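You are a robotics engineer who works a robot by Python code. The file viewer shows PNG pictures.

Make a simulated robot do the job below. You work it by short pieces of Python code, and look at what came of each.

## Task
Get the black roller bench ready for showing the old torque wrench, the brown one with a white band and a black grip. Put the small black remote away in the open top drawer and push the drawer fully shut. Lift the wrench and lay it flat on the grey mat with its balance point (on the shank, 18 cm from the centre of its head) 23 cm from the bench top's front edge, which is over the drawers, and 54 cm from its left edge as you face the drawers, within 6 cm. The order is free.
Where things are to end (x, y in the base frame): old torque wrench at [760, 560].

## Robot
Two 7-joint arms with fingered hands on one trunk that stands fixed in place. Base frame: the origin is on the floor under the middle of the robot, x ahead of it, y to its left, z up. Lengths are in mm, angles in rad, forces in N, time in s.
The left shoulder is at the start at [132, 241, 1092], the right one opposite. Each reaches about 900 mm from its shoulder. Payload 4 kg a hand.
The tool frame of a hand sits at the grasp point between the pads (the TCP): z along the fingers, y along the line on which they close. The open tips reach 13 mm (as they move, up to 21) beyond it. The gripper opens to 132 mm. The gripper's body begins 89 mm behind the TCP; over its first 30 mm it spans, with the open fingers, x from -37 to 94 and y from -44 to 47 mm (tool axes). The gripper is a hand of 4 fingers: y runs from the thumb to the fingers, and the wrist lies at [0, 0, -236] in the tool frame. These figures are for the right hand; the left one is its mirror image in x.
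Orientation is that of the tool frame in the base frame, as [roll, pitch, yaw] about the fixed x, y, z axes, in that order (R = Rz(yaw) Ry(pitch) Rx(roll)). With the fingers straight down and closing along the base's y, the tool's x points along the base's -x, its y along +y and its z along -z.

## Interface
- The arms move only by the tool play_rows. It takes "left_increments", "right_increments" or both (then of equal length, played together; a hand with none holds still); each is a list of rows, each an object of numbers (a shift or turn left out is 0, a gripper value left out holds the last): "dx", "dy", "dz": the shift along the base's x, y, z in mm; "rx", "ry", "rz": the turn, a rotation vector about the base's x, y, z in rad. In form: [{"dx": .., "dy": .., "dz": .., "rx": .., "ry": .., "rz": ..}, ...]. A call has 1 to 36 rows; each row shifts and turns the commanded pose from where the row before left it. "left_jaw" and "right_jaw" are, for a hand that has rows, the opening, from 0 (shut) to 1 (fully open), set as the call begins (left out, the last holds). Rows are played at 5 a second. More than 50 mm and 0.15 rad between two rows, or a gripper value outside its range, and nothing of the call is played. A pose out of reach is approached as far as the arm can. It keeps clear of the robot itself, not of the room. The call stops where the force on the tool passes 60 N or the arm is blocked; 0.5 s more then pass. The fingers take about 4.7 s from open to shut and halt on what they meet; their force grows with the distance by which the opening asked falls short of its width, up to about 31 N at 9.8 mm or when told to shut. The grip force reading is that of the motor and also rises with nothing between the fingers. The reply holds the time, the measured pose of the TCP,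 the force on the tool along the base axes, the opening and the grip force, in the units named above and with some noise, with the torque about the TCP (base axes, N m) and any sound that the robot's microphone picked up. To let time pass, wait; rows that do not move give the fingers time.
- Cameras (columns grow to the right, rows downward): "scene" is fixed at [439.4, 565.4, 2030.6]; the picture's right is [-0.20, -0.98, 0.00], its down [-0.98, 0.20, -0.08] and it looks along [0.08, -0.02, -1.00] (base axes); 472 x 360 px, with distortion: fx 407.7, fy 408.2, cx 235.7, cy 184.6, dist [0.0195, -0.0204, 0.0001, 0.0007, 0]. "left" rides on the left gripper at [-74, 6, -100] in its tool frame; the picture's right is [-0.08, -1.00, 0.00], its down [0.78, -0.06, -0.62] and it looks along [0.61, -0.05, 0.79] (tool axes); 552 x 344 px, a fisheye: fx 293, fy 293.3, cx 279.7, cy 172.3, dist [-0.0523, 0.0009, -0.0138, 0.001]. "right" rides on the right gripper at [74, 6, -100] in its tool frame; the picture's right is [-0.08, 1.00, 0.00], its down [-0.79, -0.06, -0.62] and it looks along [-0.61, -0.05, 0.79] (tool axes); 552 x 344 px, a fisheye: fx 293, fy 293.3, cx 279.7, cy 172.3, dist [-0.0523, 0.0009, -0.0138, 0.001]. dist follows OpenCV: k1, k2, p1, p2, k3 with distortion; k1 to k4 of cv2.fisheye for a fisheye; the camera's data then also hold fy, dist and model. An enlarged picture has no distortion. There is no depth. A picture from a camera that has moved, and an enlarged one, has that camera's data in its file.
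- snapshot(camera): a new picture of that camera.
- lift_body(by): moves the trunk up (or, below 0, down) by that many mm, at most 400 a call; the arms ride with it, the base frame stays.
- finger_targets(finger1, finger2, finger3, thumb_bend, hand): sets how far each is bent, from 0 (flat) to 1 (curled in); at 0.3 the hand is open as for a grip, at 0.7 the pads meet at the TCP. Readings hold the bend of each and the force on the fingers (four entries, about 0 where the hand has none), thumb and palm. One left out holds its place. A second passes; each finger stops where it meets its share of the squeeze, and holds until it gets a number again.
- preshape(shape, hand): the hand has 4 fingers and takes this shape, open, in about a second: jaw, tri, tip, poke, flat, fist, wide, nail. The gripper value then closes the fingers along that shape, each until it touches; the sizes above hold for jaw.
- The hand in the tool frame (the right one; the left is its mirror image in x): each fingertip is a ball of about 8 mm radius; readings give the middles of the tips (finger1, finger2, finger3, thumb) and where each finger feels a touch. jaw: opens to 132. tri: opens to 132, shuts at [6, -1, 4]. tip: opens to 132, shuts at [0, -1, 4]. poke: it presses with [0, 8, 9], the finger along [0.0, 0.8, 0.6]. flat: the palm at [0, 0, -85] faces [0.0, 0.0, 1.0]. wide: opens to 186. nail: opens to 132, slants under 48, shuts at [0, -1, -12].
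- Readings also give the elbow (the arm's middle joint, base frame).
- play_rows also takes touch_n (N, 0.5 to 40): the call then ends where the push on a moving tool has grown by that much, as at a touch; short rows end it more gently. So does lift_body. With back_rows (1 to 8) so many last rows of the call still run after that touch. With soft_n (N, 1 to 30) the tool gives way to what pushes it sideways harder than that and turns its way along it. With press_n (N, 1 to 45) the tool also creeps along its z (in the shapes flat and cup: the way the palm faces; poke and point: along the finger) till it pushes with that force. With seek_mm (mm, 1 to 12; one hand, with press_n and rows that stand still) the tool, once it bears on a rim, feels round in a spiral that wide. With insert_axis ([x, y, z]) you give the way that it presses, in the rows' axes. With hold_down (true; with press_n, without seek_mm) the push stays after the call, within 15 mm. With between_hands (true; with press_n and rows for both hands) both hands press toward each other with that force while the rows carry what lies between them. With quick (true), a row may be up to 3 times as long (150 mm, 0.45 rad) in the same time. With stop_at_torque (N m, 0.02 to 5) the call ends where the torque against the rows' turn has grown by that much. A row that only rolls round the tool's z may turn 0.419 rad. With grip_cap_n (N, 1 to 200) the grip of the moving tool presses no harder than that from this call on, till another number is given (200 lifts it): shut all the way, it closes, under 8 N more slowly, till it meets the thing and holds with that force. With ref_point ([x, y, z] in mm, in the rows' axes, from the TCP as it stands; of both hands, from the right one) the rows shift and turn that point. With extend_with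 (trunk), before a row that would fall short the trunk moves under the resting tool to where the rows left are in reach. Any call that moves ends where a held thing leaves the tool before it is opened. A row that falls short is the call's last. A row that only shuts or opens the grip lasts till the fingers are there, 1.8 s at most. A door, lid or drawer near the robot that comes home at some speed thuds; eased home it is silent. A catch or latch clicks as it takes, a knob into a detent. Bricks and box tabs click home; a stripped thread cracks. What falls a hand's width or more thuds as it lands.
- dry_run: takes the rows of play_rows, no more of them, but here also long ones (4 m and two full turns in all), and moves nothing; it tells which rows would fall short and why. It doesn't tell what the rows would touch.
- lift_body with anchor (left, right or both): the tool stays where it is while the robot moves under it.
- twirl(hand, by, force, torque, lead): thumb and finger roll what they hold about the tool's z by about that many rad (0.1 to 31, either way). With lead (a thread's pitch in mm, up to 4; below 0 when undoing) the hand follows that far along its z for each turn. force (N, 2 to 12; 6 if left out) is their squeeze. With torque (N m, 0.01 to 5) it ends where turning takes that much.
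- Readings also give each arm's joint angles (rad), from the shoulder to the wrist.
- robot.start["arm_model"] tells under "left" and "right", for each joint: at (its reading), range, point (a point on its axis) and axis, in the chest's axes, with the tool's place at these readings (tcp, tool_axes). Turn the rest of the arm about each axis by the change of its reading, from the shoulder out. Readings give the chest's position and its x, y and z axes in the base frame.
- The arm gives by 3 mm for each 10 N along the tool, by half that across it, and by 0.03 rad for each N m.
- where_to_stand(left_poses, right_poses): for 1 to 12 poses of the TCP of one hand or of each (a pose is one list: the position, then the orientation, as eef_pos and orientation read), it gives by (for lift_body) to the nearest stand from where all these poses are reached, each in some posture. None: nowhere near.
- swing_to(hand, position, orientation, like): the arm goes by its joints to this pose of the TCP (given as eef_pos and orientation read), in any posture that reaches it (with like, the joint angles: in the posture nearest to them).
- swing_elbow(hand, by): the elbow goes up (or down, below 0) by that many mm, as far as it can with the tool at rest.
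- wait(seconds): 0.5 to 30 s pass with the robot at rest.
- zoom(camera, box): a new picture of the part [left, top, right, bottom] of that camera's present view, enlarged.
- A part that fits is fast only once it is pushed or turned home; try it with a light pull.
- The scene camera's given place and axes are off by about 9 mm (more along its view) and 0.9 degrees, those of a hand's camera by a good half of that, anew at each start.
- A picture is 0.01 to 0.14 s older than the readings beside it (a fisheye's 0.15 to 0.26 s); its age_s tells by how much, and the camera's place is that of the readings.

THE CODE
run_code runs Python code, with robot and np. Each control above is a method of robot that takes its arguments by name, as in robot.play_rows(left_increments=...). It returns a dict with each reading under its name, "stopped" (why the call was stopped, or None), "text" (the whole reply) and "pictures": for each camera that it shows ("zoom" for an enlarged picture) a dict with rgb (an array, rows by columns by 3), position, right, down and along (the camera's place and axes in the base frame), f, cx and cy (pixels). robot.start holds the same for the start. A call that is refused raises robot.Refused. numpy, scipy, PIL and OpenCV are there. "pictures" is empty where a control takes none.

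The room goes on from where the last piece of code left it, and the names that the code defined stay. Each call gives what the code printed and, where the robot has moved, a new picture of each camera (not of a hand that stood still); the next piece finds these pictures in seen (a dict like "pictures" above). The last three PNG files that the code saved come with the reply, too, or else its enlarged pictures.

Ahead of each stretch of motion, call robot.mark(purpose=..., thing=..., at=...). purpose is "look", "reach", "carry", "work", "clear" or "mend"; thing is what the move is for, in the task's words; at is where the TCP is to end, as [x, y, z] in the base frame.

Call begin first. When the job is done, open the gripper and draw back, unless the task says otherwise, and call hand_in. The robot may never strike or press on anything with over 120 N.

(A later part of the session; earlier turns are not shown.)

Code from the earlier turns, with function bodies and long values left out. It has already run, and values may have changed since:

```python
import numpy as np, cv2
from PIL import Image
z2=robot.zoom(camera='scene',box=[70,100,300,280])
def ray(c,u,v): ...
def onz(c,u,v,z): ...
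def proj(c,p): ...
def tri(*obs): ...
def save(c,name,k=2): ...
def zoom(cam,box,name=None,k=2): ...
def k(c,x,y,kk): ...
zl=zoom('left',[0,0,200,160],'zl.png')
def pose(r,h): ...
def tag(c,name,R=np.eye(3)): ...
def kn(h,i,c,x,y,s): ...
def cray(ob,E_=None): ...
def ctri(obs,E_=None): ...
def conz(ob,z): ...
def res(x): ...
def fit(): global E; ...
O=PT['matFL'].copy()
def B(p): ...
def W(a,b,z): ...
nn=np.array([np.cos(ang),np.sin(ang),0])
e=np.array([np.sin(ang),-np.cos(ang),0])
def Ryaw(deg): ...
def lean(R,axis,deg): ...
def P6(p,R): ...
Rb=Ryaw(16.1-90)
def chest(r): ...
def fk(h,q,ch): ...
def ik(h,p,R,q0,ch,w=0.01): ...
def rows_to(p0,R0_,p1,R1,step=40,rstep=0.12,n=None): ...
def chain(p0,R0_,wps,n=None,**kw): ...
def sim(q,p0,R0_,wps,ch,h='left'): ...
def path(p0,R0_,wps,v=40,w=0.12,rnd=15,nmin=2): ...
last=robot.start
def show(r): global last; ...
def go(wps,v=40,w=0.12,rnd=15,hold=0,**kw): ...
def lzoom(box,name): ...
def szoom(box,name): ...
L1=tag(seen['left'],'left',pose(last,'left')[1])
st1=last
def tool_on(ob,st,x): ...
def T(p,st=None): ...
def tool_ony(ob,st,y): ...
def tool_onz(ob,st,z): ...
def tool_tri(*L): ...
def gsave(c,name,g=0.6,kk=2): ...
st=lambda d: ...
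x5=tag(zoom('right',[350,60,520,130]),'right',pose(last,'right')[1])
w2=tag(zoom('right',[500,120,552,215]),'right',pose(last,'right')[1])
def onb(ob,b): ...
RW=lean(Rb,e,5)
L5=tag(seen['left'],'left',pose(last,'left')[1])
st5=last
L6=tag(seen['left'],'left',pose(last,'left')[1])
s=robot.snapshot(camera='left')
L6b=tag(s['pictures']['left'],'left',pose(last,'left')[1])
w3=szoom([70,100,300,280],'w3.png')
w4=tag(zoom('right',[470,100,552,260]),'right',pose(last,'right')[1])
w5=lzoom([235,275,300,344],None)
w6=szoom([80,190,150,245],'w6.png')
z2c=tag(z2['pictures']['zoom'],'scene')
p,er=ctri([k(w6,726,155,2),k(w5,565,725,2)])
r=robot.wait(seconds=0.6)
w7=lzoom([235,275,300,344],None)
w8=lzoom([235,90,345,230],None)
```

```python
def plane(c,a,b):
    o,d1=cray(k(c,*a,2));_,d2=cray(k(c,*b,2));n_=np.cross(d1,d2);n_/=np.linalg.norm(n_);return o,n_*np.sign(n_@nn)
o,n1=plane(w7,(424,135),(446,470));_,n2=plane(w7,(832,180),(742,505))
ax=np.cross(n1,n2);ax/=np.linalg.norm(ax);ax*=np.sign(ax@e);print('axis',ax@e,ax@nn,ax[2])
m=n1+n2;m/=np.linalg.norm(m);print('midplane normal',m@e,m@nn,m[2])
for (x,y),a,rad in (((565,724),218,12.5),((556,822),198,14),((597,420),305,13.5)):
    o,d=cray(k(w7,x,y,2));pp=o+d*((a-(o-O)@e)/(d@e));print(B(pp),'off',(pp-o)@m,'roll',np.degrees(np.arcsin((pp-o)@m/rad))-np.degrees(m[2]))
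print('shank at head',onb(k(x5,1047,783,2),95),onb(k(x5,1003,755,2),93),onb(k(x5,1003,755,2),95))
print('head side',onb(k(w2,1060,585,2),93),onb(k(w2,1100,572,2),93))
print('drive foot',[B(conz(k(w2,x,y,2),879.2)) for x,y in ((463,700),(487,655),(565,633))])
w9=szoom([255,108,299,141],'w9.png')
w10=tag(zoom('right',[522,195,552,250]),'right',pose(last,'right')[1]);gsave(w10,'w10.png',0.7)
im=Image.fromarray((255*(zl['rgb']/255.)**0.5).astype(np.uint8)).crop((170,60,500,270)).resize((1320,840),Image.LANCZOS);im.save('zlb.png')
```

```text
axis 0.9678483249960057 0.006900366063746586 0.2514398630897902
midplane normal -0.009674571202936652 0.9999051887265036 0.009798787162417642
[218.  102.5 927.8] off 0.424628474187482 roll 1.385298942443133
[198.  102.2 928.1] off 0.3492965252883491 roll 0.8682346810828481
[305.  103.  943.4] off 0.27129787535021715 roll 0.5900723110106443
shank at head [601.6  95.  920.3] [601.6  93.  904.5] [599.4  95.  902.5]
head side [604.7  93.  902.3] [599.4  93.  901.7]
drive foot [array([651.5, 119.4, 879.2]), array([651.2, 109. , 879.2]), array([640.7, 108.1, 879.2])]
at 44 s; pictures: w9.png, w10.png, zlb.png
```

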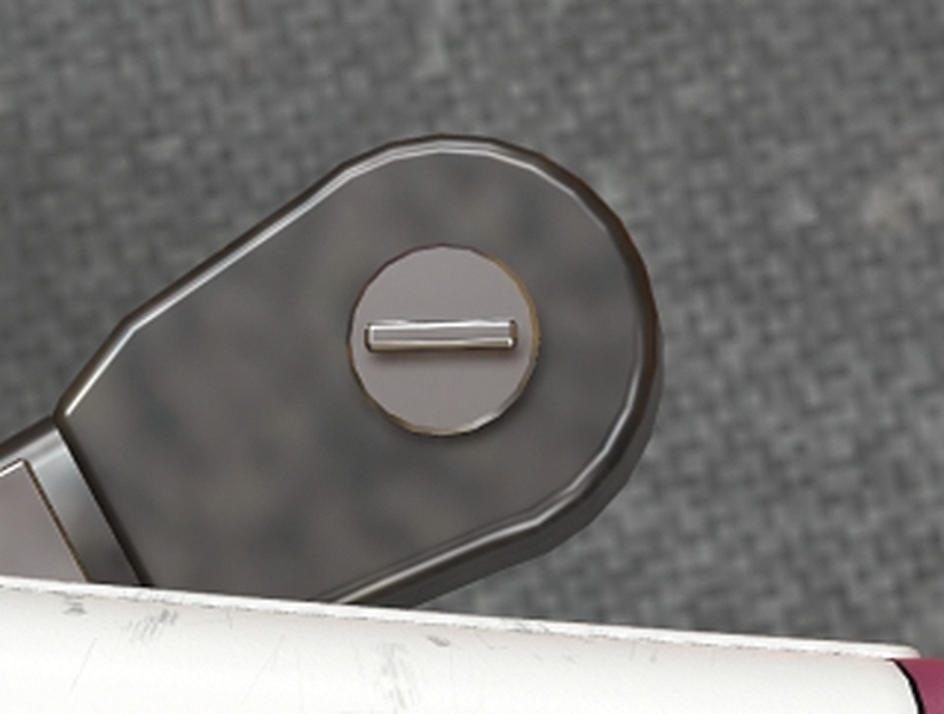

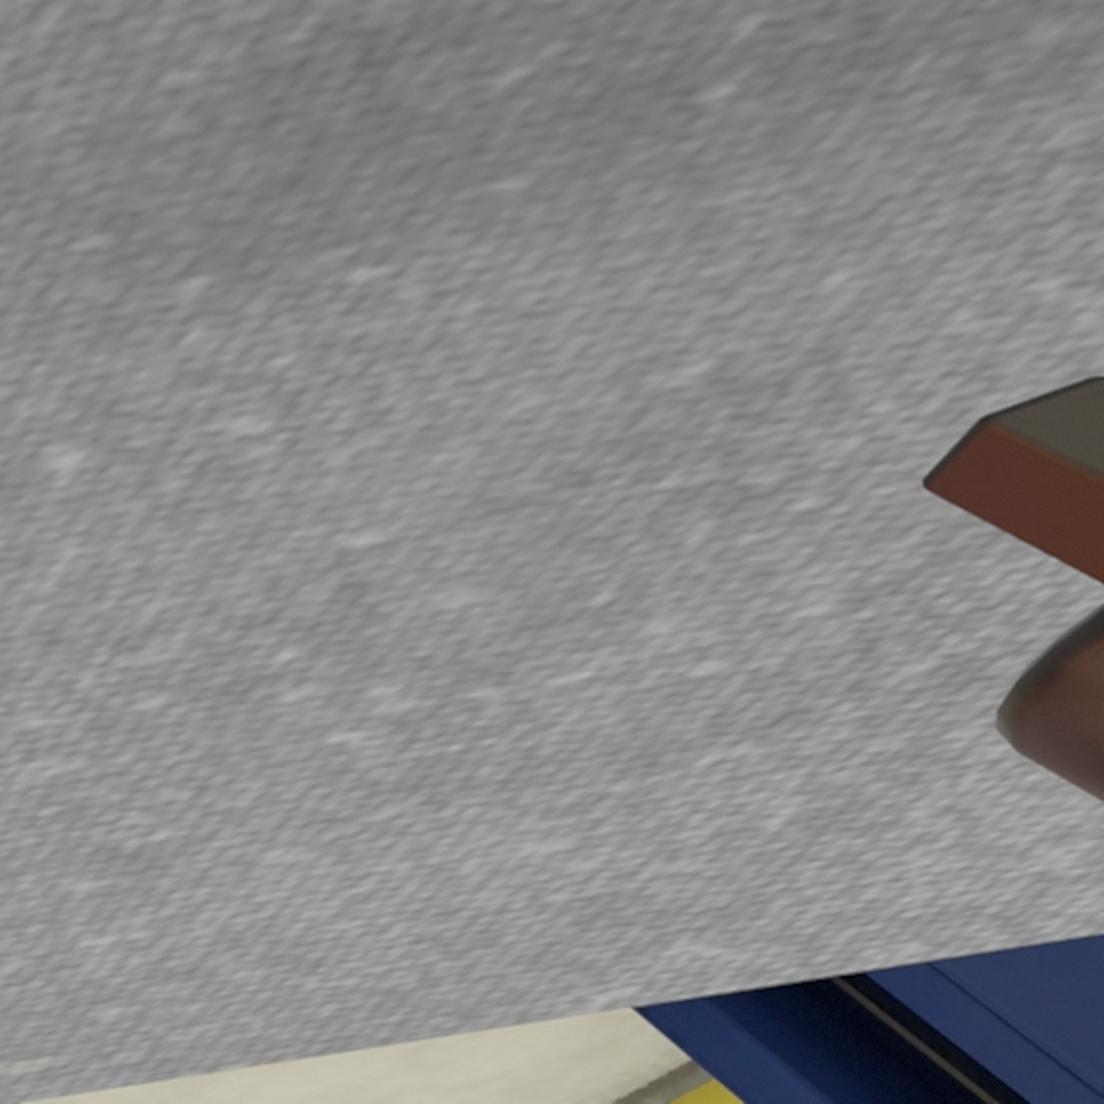

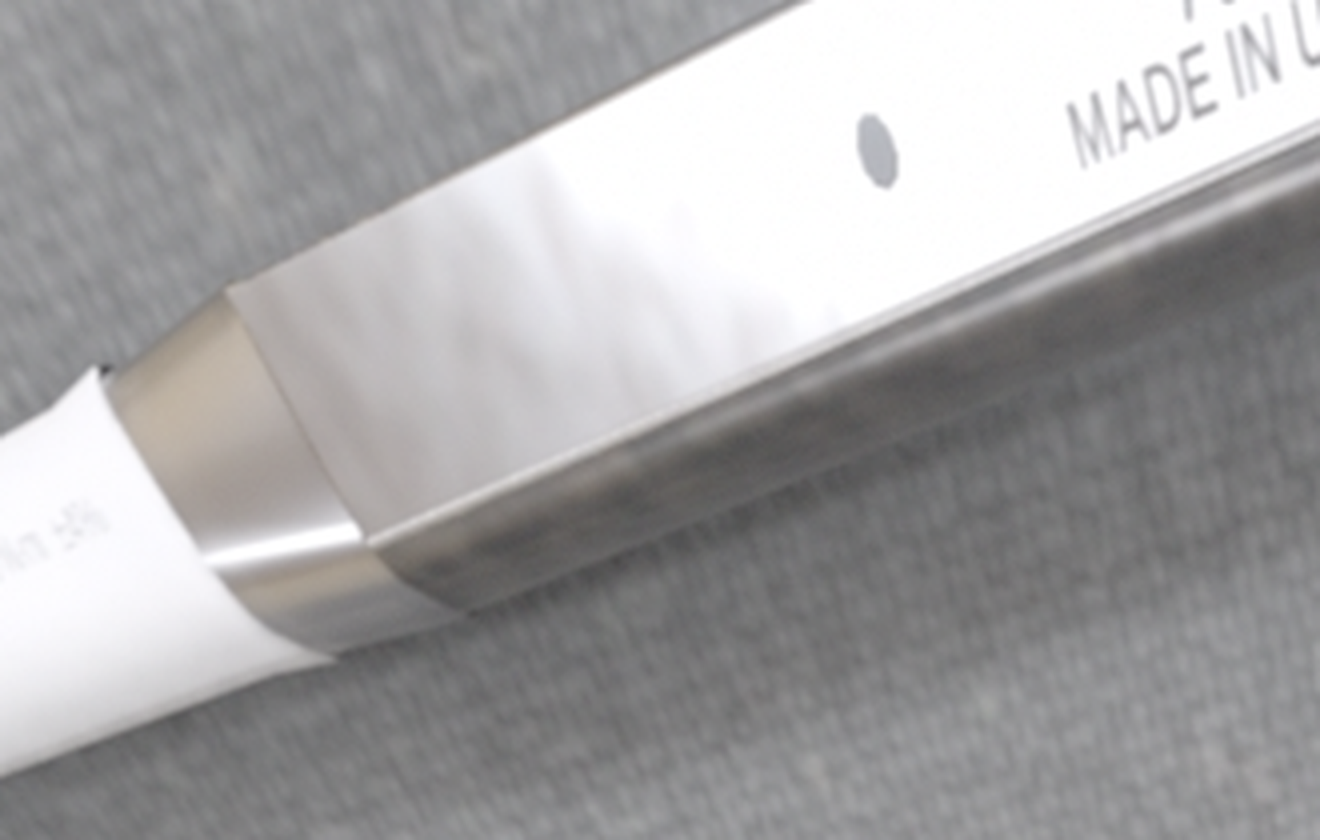

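```python
robot.mark(purpose='mend',thing='old torque wrench',at=[float(x) for x in W(470,106,910).round()])
r=go([(W(470.2,106.5,919),lean(RW,nn,6.3))],v=10)
rv=nn*np.radians(0.25)
r=robot.play_rows(left_increments=[{'dz':-2,'rx':float(rv[0]),'ry':float(rv[1])}]*4+[{'dz':-1.5}]*5,touch_n=10);show(r)
```

```text
stop None t 45.6 B [471.1 106.2 918.9]
  left_eef_pos [619.8, 588.2, 918.9]
  left_orientation [3.047, -0.106, 1.855]
  left_contact_force [-0.7, -0.9, -13.2]
  left_moment [0.01, 0.0, -0.01]
  left_width 25.5
  left_grasp_force 31.4
  left_finger forces [9.8, 9.2, 9.5, 0.1, 28.5, 0.0]
  left_fingertips [[-22.8, 20.1, 5.1], [-0.3, 20.3, 4.5], [23.0, 18.7, 5.5], [-0.3, -22.2, 3.3]]
  left_joint angles [2.721, -0.052, -1.456, 1.442, 1.108, -1.417, -1.079]
  left_elbow [510.1, 253.1, 1145.8]
  right_eef_pos [518.3, 34.9, 1011.6]
  chest position [189.1, 1.7, 996.9]
  + left_touch [[-22.6, 14.9, 5.1], [0.0, 14.0, 5.4], [23.2, 14.3, 4.8], [-0.3, -16.2, 4.4]]
  + left joints allow a turn about the tool's z of [2.094, -4.189]
stop stopped in row 8 (left hand): the force on the tool changed by as much as was asked; the commanded pose now lies on the row's line, as far along as the tool got t 47.7 B [472.1 104.3 910.9]
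  left_eef_pos [618.2, 586.7, 910.9]
  left_orientation [3.05, -0.124, 1.854]
  left_contact_force [0.1, 2.4, -7.6]
  left_moment [-0.01, 0.0, -0.01]
  left_width 25.5
  left_grasp_force 30.9
  left_finger forces [10.0, 9.4, 9.8, 0.0, 29.3, 0.0]
  left_fingertips [[-22.8, 20.1, 5.1], [-0.3, 20.3, 4.5], [23.0, 18.7, 5.5], [-0.3, -22.2, 3.3]]
  left_joint angles [2.71, -0.066, -1.447, 1.461, 1.107, -1.389, -1.082]
  left_elbow [512.4, 250.6, 1140.7]
  right_eef_pos [518.4, 34.7, 1009.2]
  chest position [189.3, 1.7, 996.8]
  + left_touch [[-22.5, 15.4, 4.3], [0.3, 13.9, 5.0], [22.4, 13.8, 4.1], [0.1, -16.4, 4.1]]
  + left joints allow a turn about the tool's z of [2.094, -4.189]
  + stopped in row 8 (left hand) the force on the tool changed by as much as was asked; the commanded pose now lies on the row's line, as far along as the tool got
at 48 s; pictures: scene, left
```

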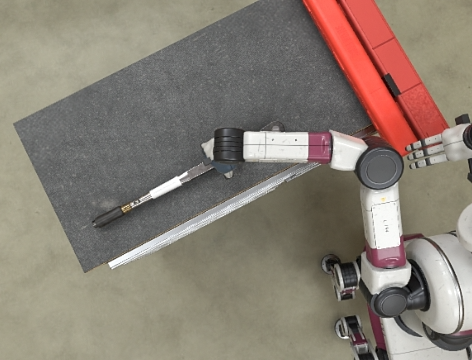

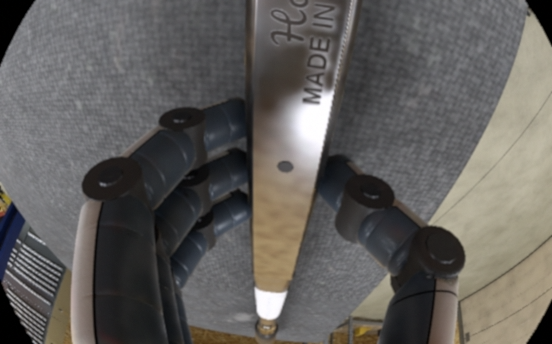

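```python
r=robot.play_rows(left_increments=[{'dz':-1.0},{'dz':0},{'dz':0},{'dz':0}],left_jaw=0.36);show(r)
u1=lzoom([235,90,345,230],None);gsave(u1,'u1.png',0.8)
u2=szoom([70,100,300,280],'u2.png');st7=last
```

```text
stop None t 49.7 B [470.2 105.6 908.8]
  left_eef_pos [619.0, 588.9, 908.8]
  left_orientation [3.048, -0.124, 1.854]
  left_contact_force [-0.6, -0.7, -0.4]
  left_moment [0.03, 0.0, -0.02]
  left_width 47.8
  left_grasp_force 0.1
  left_finger forces [0.0, 0.1, 0.0, 0.1, 0.0, 0.0]
  left_fingertips [[-22.5, 32.3, 6.4], [-0.1, 31.6, 6.1], [22.7, 31.7, 5.3], [0.1, -33.2, 2.9]]
  left_joint angles [2.707, -0.063, -1.442, 1.457, 1.108, -1.386, -1.079]
  left_elbow [512.1, 249.4, 1139.3]
  right_eef_pos [518.8, 35.3, 1008.8]
  chest position [189.4, -0.5, 996.8]
  + left_mean force [0.17, 0.06, 0.18]
  + right_mean force [-0.04, 0.09, 0.04]
  + left joints allow a turn about the tool's z of [2.094, -4.189]
at 50 s; pictures: scene, left, u1.png, u2.png
```

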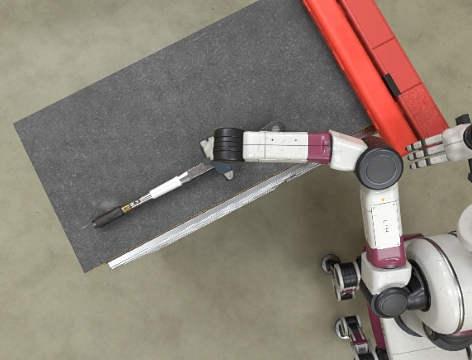

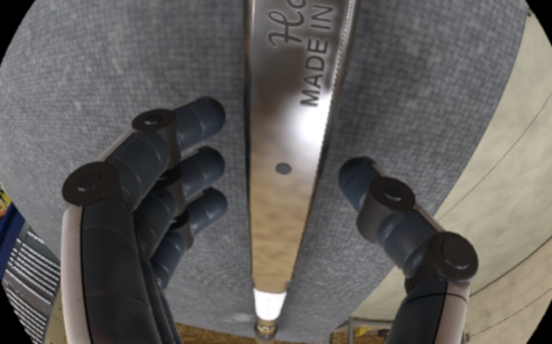

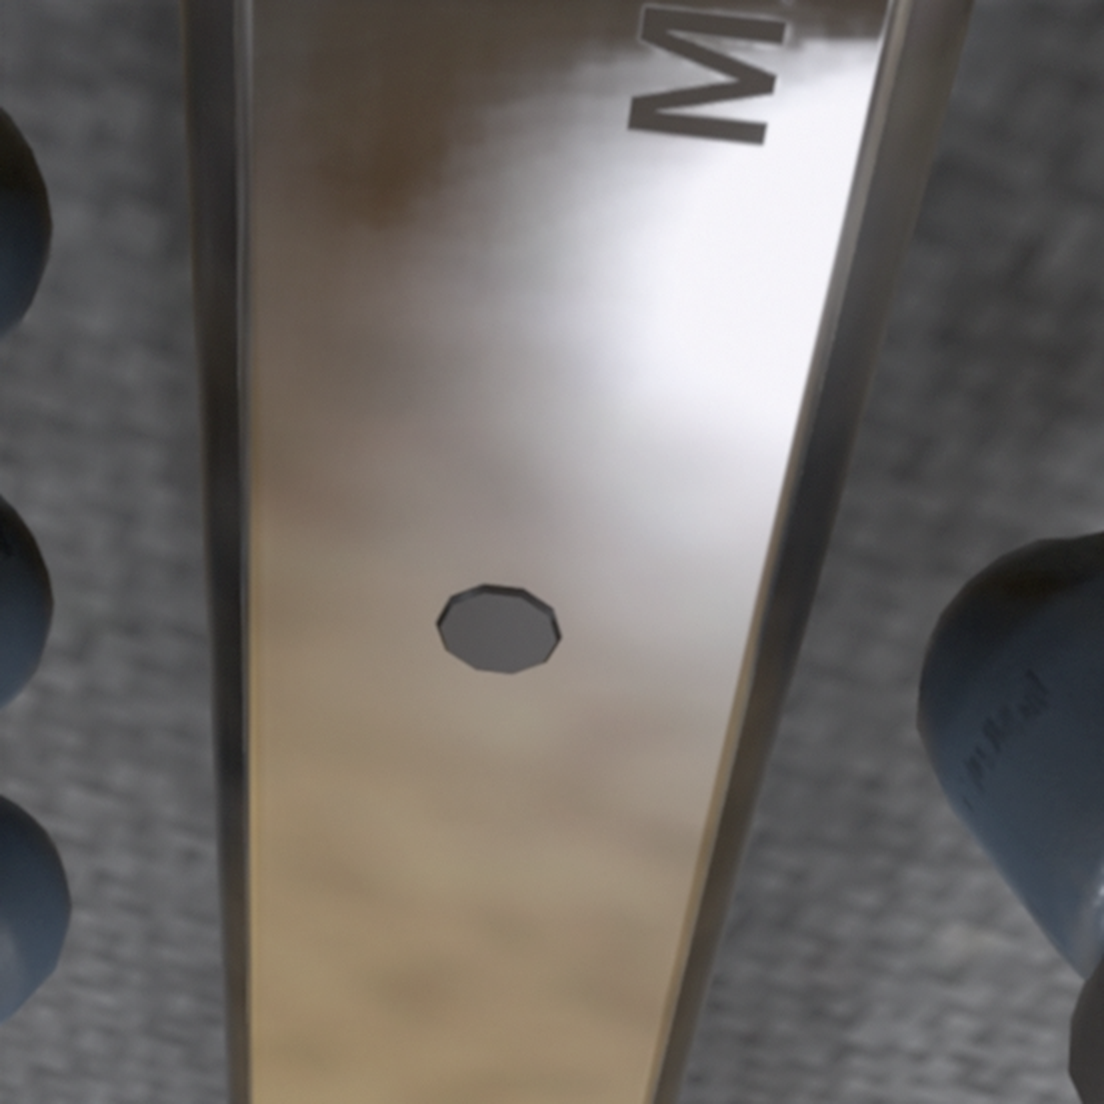

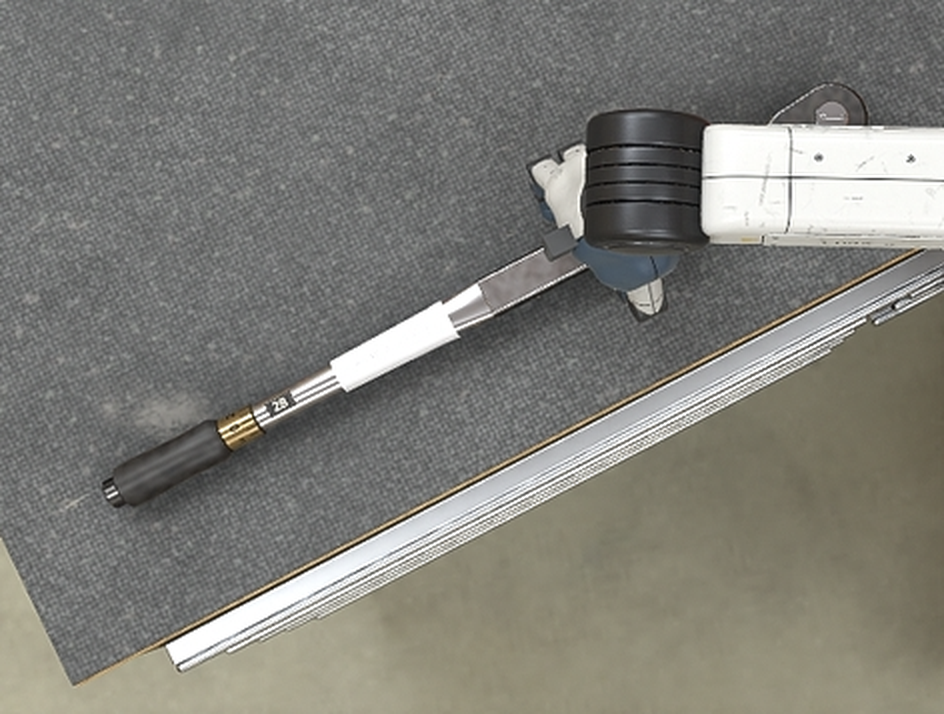

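```python
h=B(conz(k(u1,499,629,2),918));s28=B(conz(k(u2,280,404,2),907));hd=B(conz(k(u2,832,116,2),923.3))
print(h,s28,hd,'before',B(conz((z2c,137.5,205),907)),B(conz((z2c,413.5,59),923.3)))
ag=hd[0]-188.3;print(ag)
RW=lean(Rb,e,3)
assert 456<ag<466
robot.mark(purpose='mend',thing='old torque wrench',at=[float(x) for x in W(ag,105.5,895).round()])
r=go([(W(ag,105.5,899),RW)],v=8,w=0.05)
r=robot.play_rows(left_increments=[{'dz':-1.5}]*6+[{'dz':1.2}],touch_n=2.5,back_rows=1);show(r)
```

```text
[482.2 104.6 918. ] [219.3 105.7 907. ] [650.1 107.7 923.3] before [214.5 103.1 907. ] [646.5 107.5 923.3]
461.8
stop None t 51.2 B [462.5 105.2 900. ]
  left_eef_pos [616.4, 596.2, 900.0]
  left_orientation [3.088, -0.001, 1.853]
  left_contact_force [0.6, 0.1, 0.3]
  left_moment [-0.03, 0.03, 0.0]
  left_width 47.8
  left_grasp_force 0.0
  left_finger forces [0.1, 0.0, 0.0, 0.0, 0.0, 0.1]
  left_fingertips [[-22.5, 32.3, 6.4], [-0.1, 31.6, 6.1], [22.7, 31.7, 5.3], [0.1, -33.2, 2.9]]
  left_joint angles [2.724, 0.052, -1.4, 1.354, 1.091, -1.475, -1.066]
  left_elbow [507.9, 288.2, 1144.4]
  right_eef_pos [518.6, 35.3, 1009.1]
  chest position [189.3, -0.6, 996.9]
  + left joints allow a turn about the tool's z of [2.094, -4.014]
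stop None t 53.2 B [462.4 105.5 897.7]
  left_eef_pos [616.7, 596.4, 897.7]
  left_orientation [3.088, -0.001, 1.853]
  left_contact_force [-0.6, 0.5, 0.4]
  left_moment [-0.05, -0.02, 0.02]
  left_width 46.6
  left_grasp_force 0.1
  left_finger forces [0.0, 0.1, 0.1, 0.0, 0.0, 0.0]
  left_fingertips [[-22.5, 32.3, 6.4], [-0.1, 31.6, 6.1], [22.7, 31.7, 5.3], [-0.2, -33.4, 3.7]]
  left_joint angles [2.724, 0.052, -1.395, 1.358, 1.089, -1.468, -1.068]
  left_elbow [511.8, 287.0, 1142.7]
  right_eef_pos [518.7, 35.2, 1009.0]
  chest position [189.4, -0.6, 996.8]
  + left joints allow a turn about the tool's z of [2.094, -4.014]
  + a touch in row 5; it went on from row 7
at 53 s; pictures: scene, left
```

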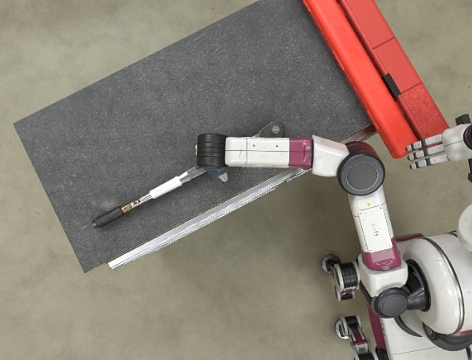

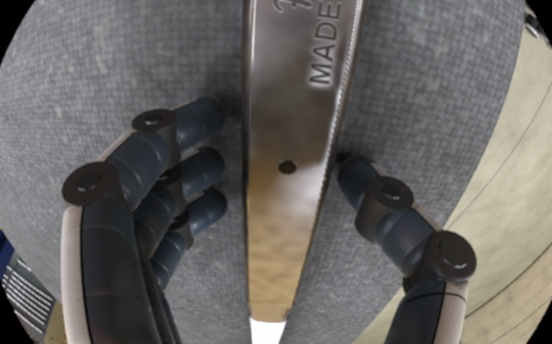

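```python
r=robot.play_rows(left_increments=[{'dz':-1.5}]+[{'dz':0}]*6,left_jaw=0.0);show(r)
st8=last
v1=lzoom([215,200,340,344],None);La=tag(robot.snapshot(camera='left')['pictures']['left'],'left',pose(last,'left')[1])
if r['left_grasp_force']>28:
    robot.mark(purpose='carry',thing='old torque wrench',at=[760,560,897])
    r=robot.play_rows(left_increments=[{'dz':d} for d in (2,4,5,6,5,3)]);show(r)
    Lb=tag(robot.snapshot(camera='left')['pictures']['left'],'left',pose(last,'left')[1])
    Image.fromarray(np.hstack([c['rgb'][:,150:430] for c in (La,Lb)])).resize((1400,860),Image.LANCZOS).save('cmp.png')
    u3=szoom([70,100,300,280],'u3.png')
```

```text
stop None t 55.1 B [462.9 102.6 893.3]
  left_eef_pos [614.0, 595.1, 893.3]
  left_orientation [3.1, 0.001, 1.852]
  left_contact_force [-3.7, -1.0, -4.9]
  left_moment [-0.03, 0.03, -0.01]
  left_width 14.5
  left_grasp_force 30.7
  left_finger forces [3.2, 1.9, 2.5, 0.1, 14.9, 0.0]
  left_fingertips [[-23.1, 8.3, 2.0], [0.6, 8.7, 1.8], [23.1, 7.5, 3.2], [-0.5, -12.0, 0.9]]
  left_joint angles [2.719, 0.052, -1.389, 1.363, 1.086, -1.468, -1.07]
  left_elbow [509.4, 290.7, 1140.7]
  right_eef_pos [518.9, 34.5, 1009.0]
  chest position [189.1, -0.4, 996.7]
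  + left_mean force [-2.31, -0.94, 1.86]
  + left_touch [[-23.2, 19.9, -15.2], [-0.1, 17.2, -12.5], [23.0, 15.4, -10.6], [0.0, -8.3, -1.6]]
  + right_mean force [-0.22, 0.01, 0.23]
  + left joints allow a turn about the tool's z of [2.094, -4.014]
stop None t 57.5 B [463.2 105.5 920.4]
  left_eef_pos [616.9, 595.6, 920.4]
  left_orientation [3.09, -0.001, 1.848]
  left_contact_force [0.5, 0.2, -14.9]
  left_moment [-0.15, 0.09, 0.1]
  left_width 7.4
  left_grasp_force 30.7
  left_finger forces [7.8, 2.1, 7.9, 0.0, 26.3, 0.0]
  left_fingertips [[-22.6, 3.7, 2.3], [0.2, 5.8, 2.2], [22.7, 4.9, 2.8], [0.3, -7.5, -0.5]]
  left_joint angles [2.763, 0.054, -1.407, 1.326, 1.052, -1.501, -1.047]
  left_elbow [502.2, 288.4, 1153.4]
  right_eef_pos [519.6, 36.2, 1008.9]
  chest position [188.9, 1.0, 996.3]
  + left_touch [[-23.2, 22.7, -20.9], [-0.4, 20.2, -18.4], [22.4, 19.1, -17.4], [-0.1, -7.2, -8.8]]
  + left joints allow a turn about the tool's z of [2.094, -4.014]
at 57 s; pictures: scene, left, cmp.png, u3.png
```

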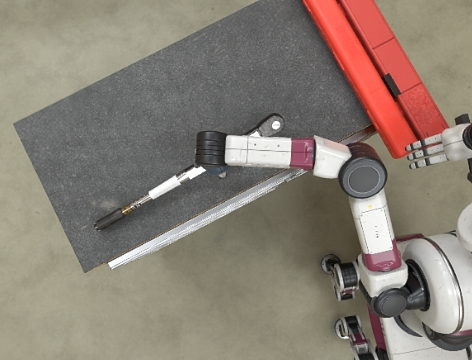

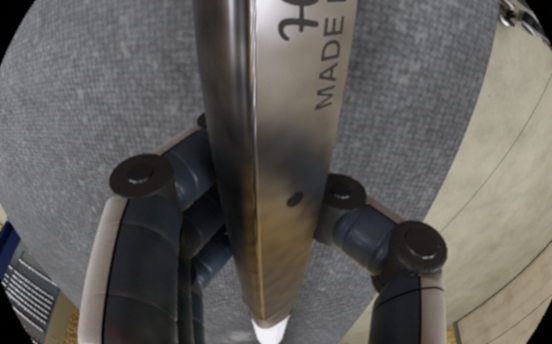

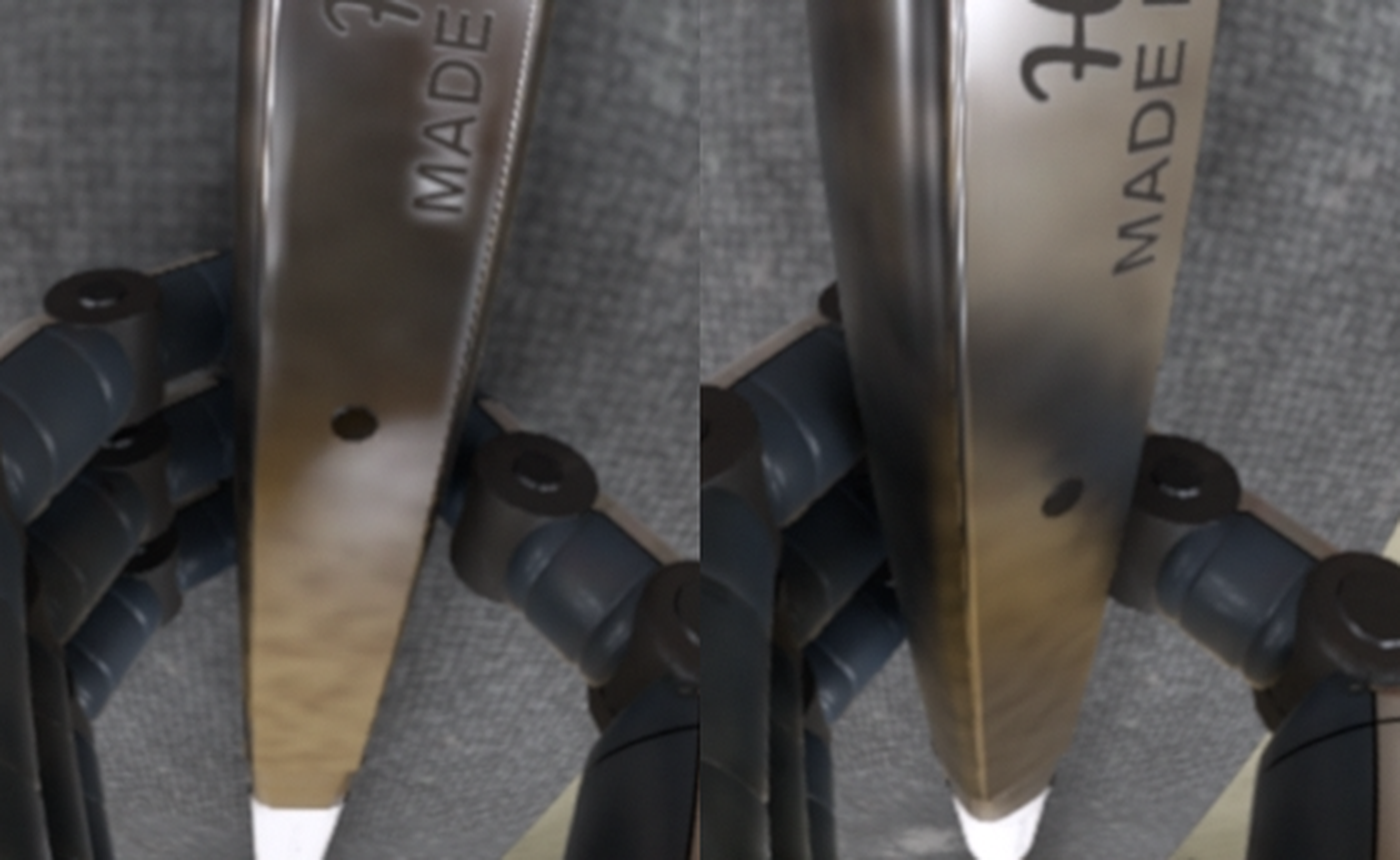

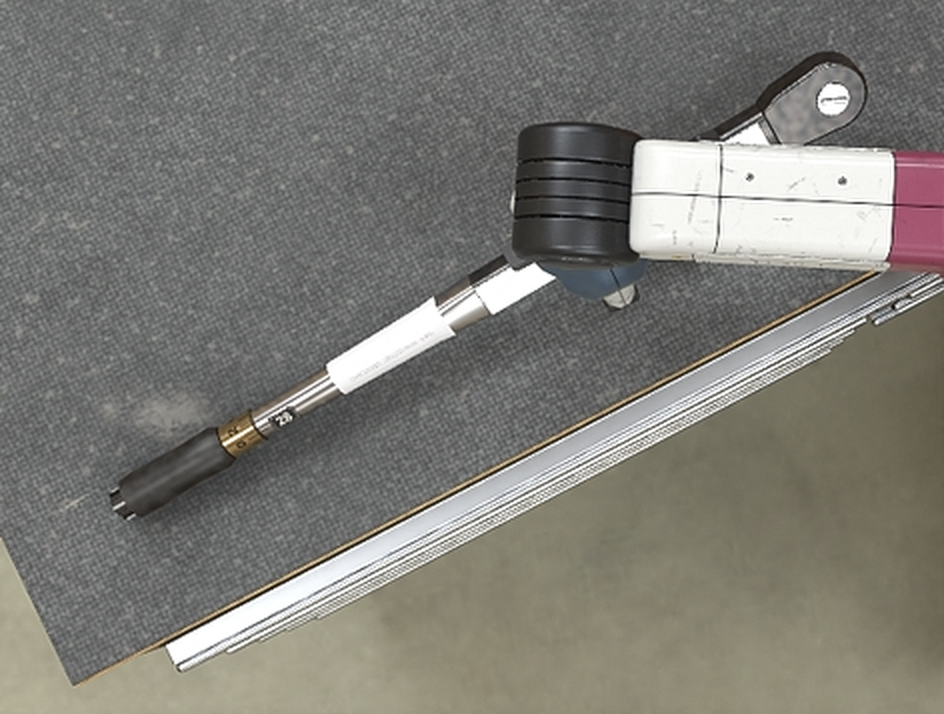

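```python
st9=last
u4=lzoom([235,290,305,344],None);gsave(u4,'u4.png',0.7)
u5=szoom([80,190,150,245],'u5.png')
u6=tag(zoom('right',[500,130,552,260]),'right',pose(last,'right')[1]);gsave(u6,'u6.png',0.7)
```

```text
at 57 s; pictures: u4.png, u5.png, u6.png
```

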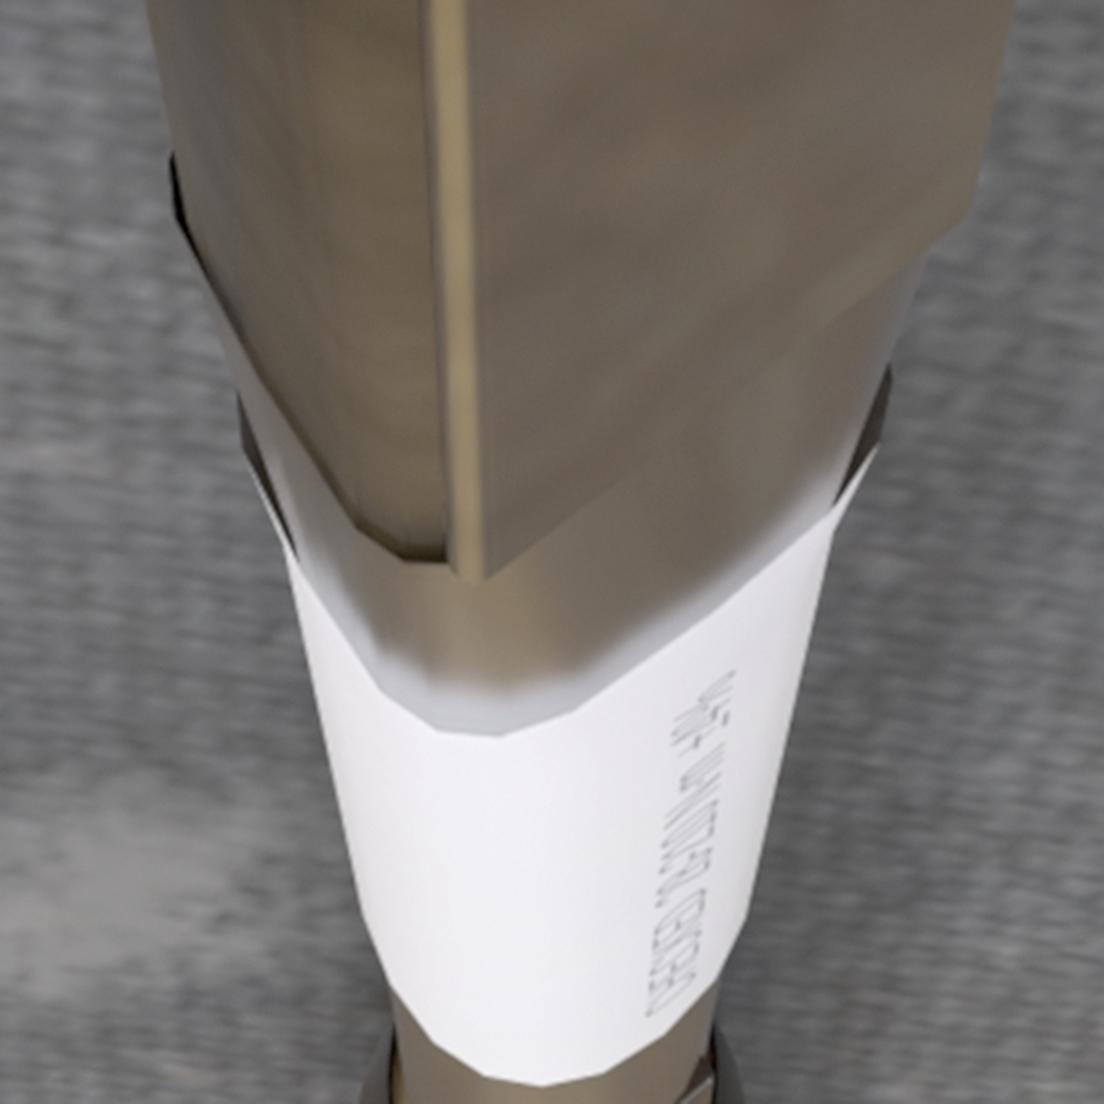

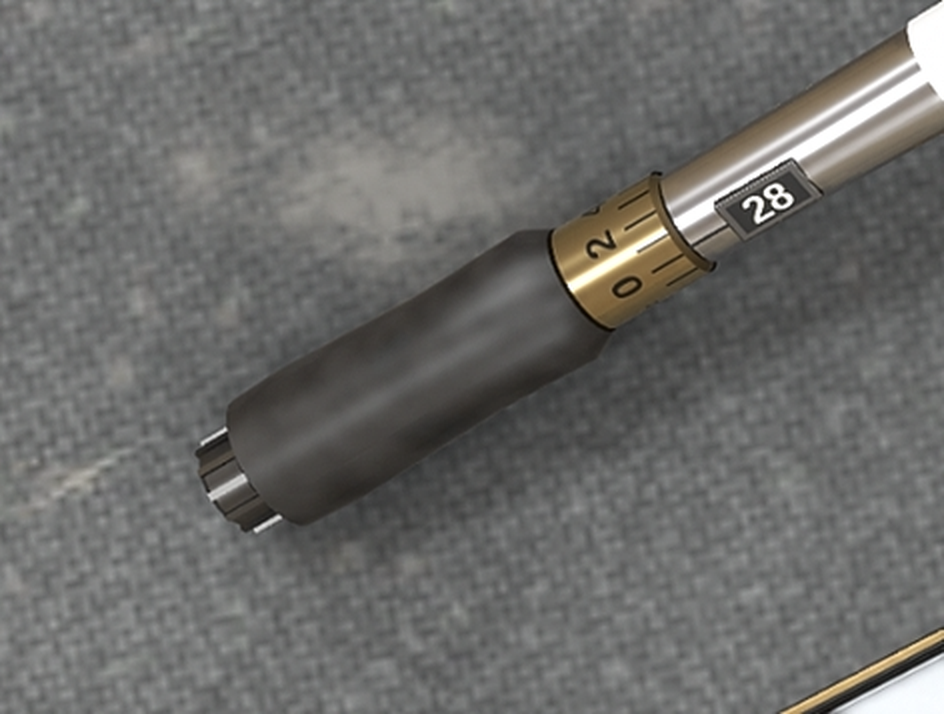

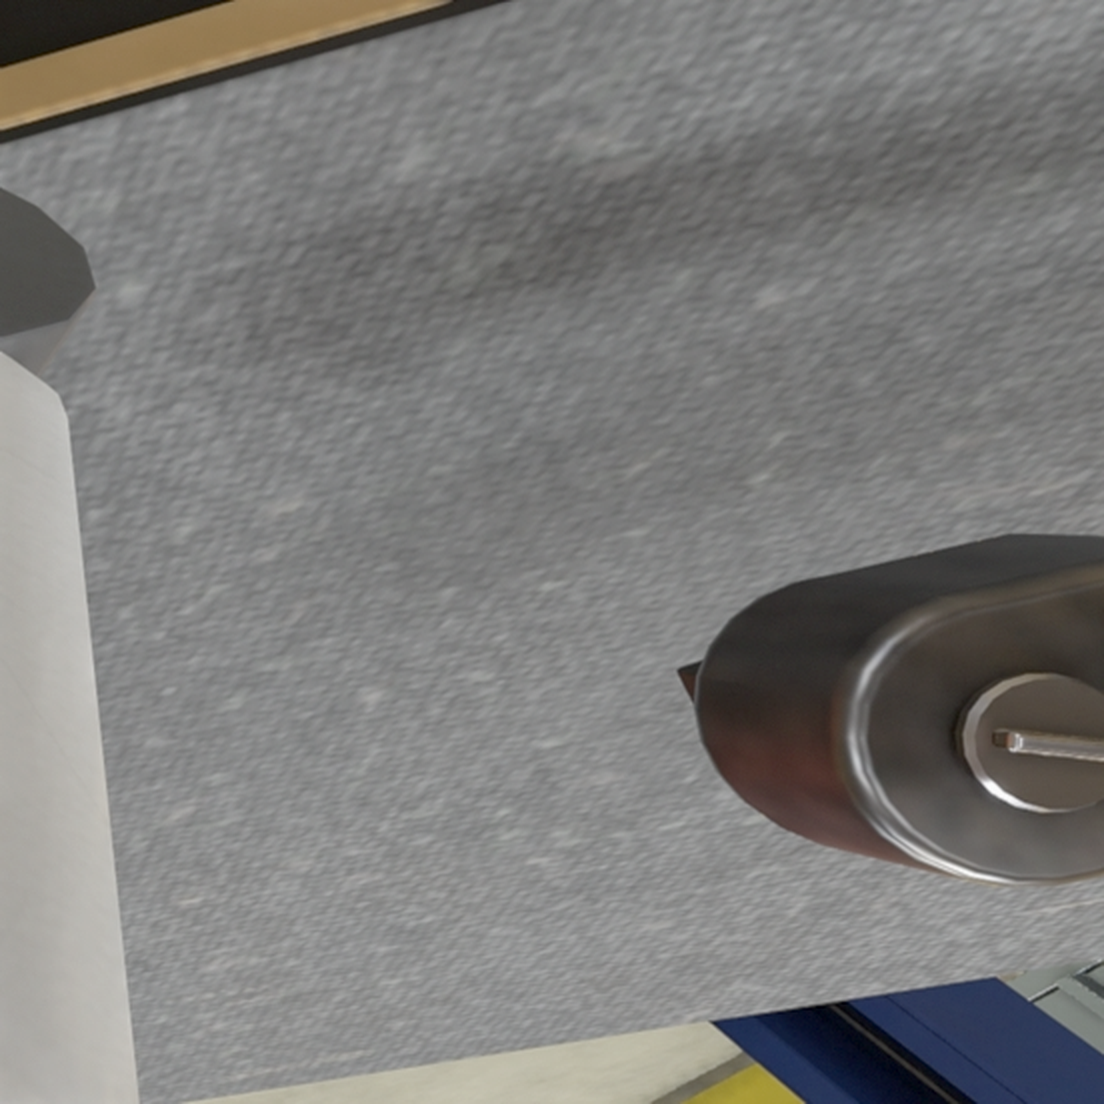

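```python
ph,er=ctri([k(u3,834,100,2),k(u6,1055,742,2)]);print('head',B(ph),np.linalg.norm(er,axis=1),T(ph,st9))
pb,er=ctri([k(u3,352,379,2),k(u4,668,1005,2)]);print('label start',B(pb),np.linalg.norm(er,axis=1),T(pb,st9))
pc,er=ctri([k(u3,434,334,2),k(u4,712,680,2)]);print('label end',B(pc),np.linalg.norm(er,axis=1),T(pc,st9))
pd,er=ctri([k(u3,475,288,2),k(u4,480,580,2)]);print('shank corner',B(pd),np.linalg.norm(er,axis=1),T(pd,st9))
print('hole',[ (z,tool_onz((Lb,295,199),st9,z)) for z in (-30,-35,-40)])
print('grip end',B(conz(k(u5,218,492,2),897)))
Lc=tag(robot.snapshot(camera='left')['pictures']['left'],'left',pose(last,'left')[1]);gsave(Lc,'lc.png',0.6,3)
print(robot.dry_run(left_increments=[{'dz':1}])['text'])
```

```text
head [647.  108.6 974.3] [0.202 0.202] [-183.7    6.6  -53.8]
label start [274.8  93.7 926.9] [1.806 1.806] [188.4 -12.2  -7. ]
label end [338.9  95.2 934.3] [1.206 1.206] [124.3 -10.1 -14.3]
shank corner [378.5 107.4 947.2] [2.2 2.2] [ 84.8   3.  -26.6]
hole [(-30, array([-16.5,  -3.9, -30. ])), (-35, array([-21.2,  -3.2, -35. ])), (-40, array([-25.9,  -2.5, -40. ]))]
grip end [ 84.1  94.6 897. ]
every row is in reach
left fingertips at the last pose, as now bent (base frame): [[627.0, 575.0, 919.0], [622.0, 597.0, 920.0], [615.0, 619.0, 919.0], [609.0, 594.0, 921.0]]
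at 57 s; pictures: scene, lc.png
```

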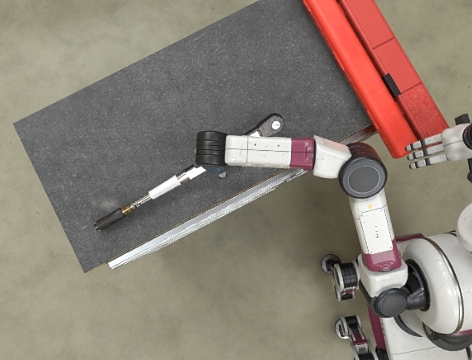

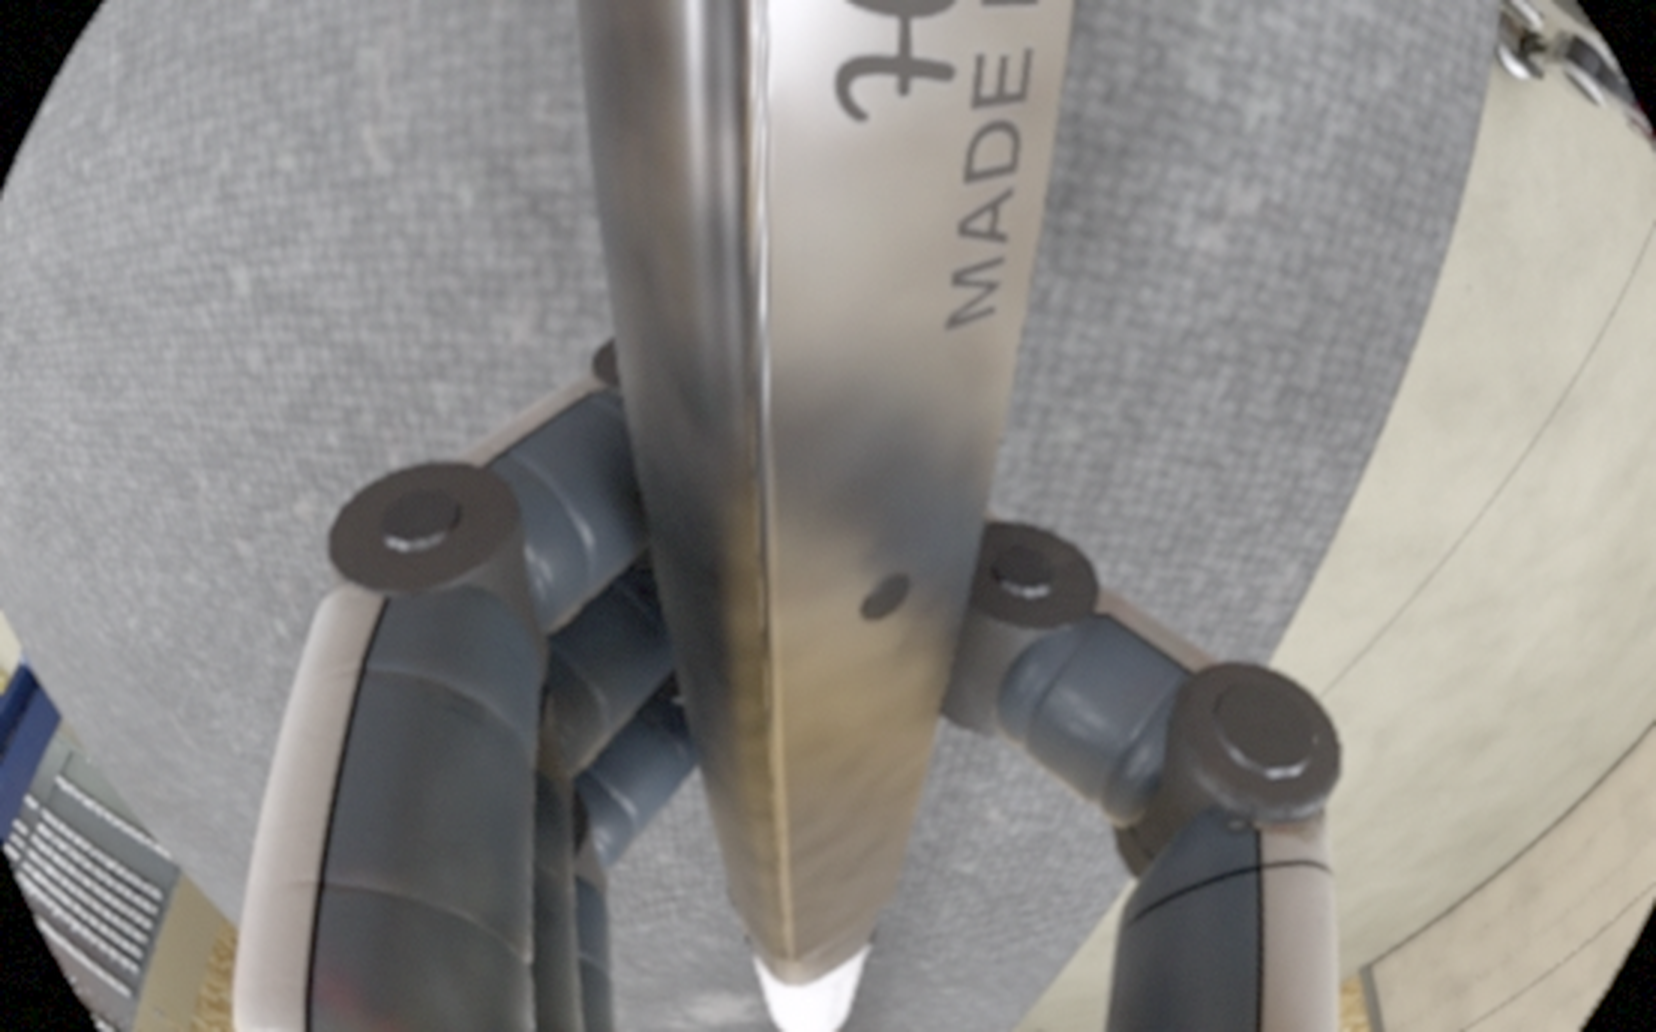

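```python
import time
p9,R9=pose(st9,'left')
axw=e*np.cos(np.radians(7.2))+np.array([0,0,np.sin(np.radians(7.2))])+nn*0.035;axw/=np.linalg.norm(axw)
lat=np.cross([0,0,1],axw);lat/=np.linalg.norm(lat);up=np.cross(axw,lat)
def sec(ob,P):
    o,d=cray(ob);q=o+d*((P-o)@axw)/(d@axw)-P;return np.array([q@lat,q@up])
S_=np.array([sec(k(u4,x,y,2),pd) for x,y in ((965,222),(490,578),(455,570),(405,562),(355,525),(240,335),(178,215),(172,150))])
d=S_[1]-S_[0];ro=np.arctan2(d[1],d[0]);print('roll',np.degrees(ro))
Rm=np.array([[np.cos(ro),np.sin(ro)],[-np.sin(ro),np.cos(ro)]]);print(((S_-(S_[0]+S_[1])/2)@Rm.T).round(1))
print('now f1 mid',tool_on(k(Lc,422,517,3),st9,-33),'distal',tool_on(k(Lc,655,355,3),st9,-33),'thumb',tool_on(k(Lc,1022,565,3),st9,-11),tool_on(k(Lc,1265,728,3),st9,-11))
print('w26 f1',tool_on((L5,110,173),st5,-33),tool_on((L5,180,118),st5,-33),'thumb',tool_on((L5,370,189),st5,-11),tool_on((L5,439,245),st5,-11))
print('w66 f1',tool_on(k(L1,149,370,2),st1,-33),tool_on(k(L1,267,240,2),st1,-33),'thumb',tool_on(k(L1,819,387,2),st1,-11),tool_on(k(L1,929,515,2),st1,-11))
import importlib.util as iu,os;print(os.cpu_count(),iu.find_spec('numba'))
```

```text
roll 38.69536769739249
[[-11.4  -0. ]
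 [ 11.4   0. ]
 [ 12.3  -1. ]
 [ 13.7  -2.3]
 [ 14.6  -4.4]
 [ 14.8 -12.8]
 [ 14.5 -18.1]
 [ 13.5 -20.4]]
now f1 mid [-33.   34.3 -42.5] distal [-33.   20.2 -15.1] thumb [-11.  -20.6 -17.5] [-11.  -44.1 -41.3]
w26 f1 [-33.   41.9 -47.1] [-33.   31.7 -19.9] thumb [-11.  -30.7 -20.2] [-11.  -49.4 -45.5]
w66 f1 [-33.   53.8 -50. ] [-33.   50.2 -18.1] thumb [-11.  -45.1 -19.2] [-11.  -57.1 -49.6]
2 None
at 57 s; pictures: none, as the robot has not moved
```

```python
robot.mark(purpose='carry',thing='old torque wrench',at=[745,555,900])
p,R=pose(last,'left')
r=go([(p+[0,0,12],lean(R,nn,3))],v=5,w=0.015,hold=3)
u7=szoom([80,190,150,245],'u7.png')
u8=lzoom([235,290,305,344],None);gsave(u8,'u8.png',0.7)
```

```text
stop None t 60.1 B [462.9 106.1 931.4]
  left_eef_pos [617.4, 596.1, 931.4]
  left_orientation [3.085, -0.052, 1.85]
  left_contact_force [0.6, 0.2, -14.1]
  left_moment [-0.14, -0.02, -0.09]
  left_width 5.8
  left_grasp_force 30.9
  left_finger forces [5.5, 1.4, 12.2, 0.0, 9.1, 0.0]
  left_fingertips [[-23.3, 3.0, 1.7], [-0.2, 6.2, 3.8], [22.7, 5.4, 4.1], [-0.2, -6.1, 0.6]]
  left_joint angles [2.768, 0.023, -1.426, 1.335, 1.033, -1.484, -1.038]
  left_elbow [497.5, 280.0, 1154.6]
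  right_eef_pos [519.8, 36.1, 1008.6]
  chest position [189.0, 0.9, 996.3]
  + left_mean force [0.18, -0.25, -14.98]
  + left_touch [[-22.9, 22.1, -25.8], [-0.4, 19.9, -20.9], [22.7, 18.8, -15.7], [1.7, -10.5, -18.1]]
  + right_mean force [0.08, 0.06, 0.05]
  + left joints allow a turn about the tool's z of [2.094, -4.014]
at 60 s; pictures: scene, left, u7.png, u8.png
```

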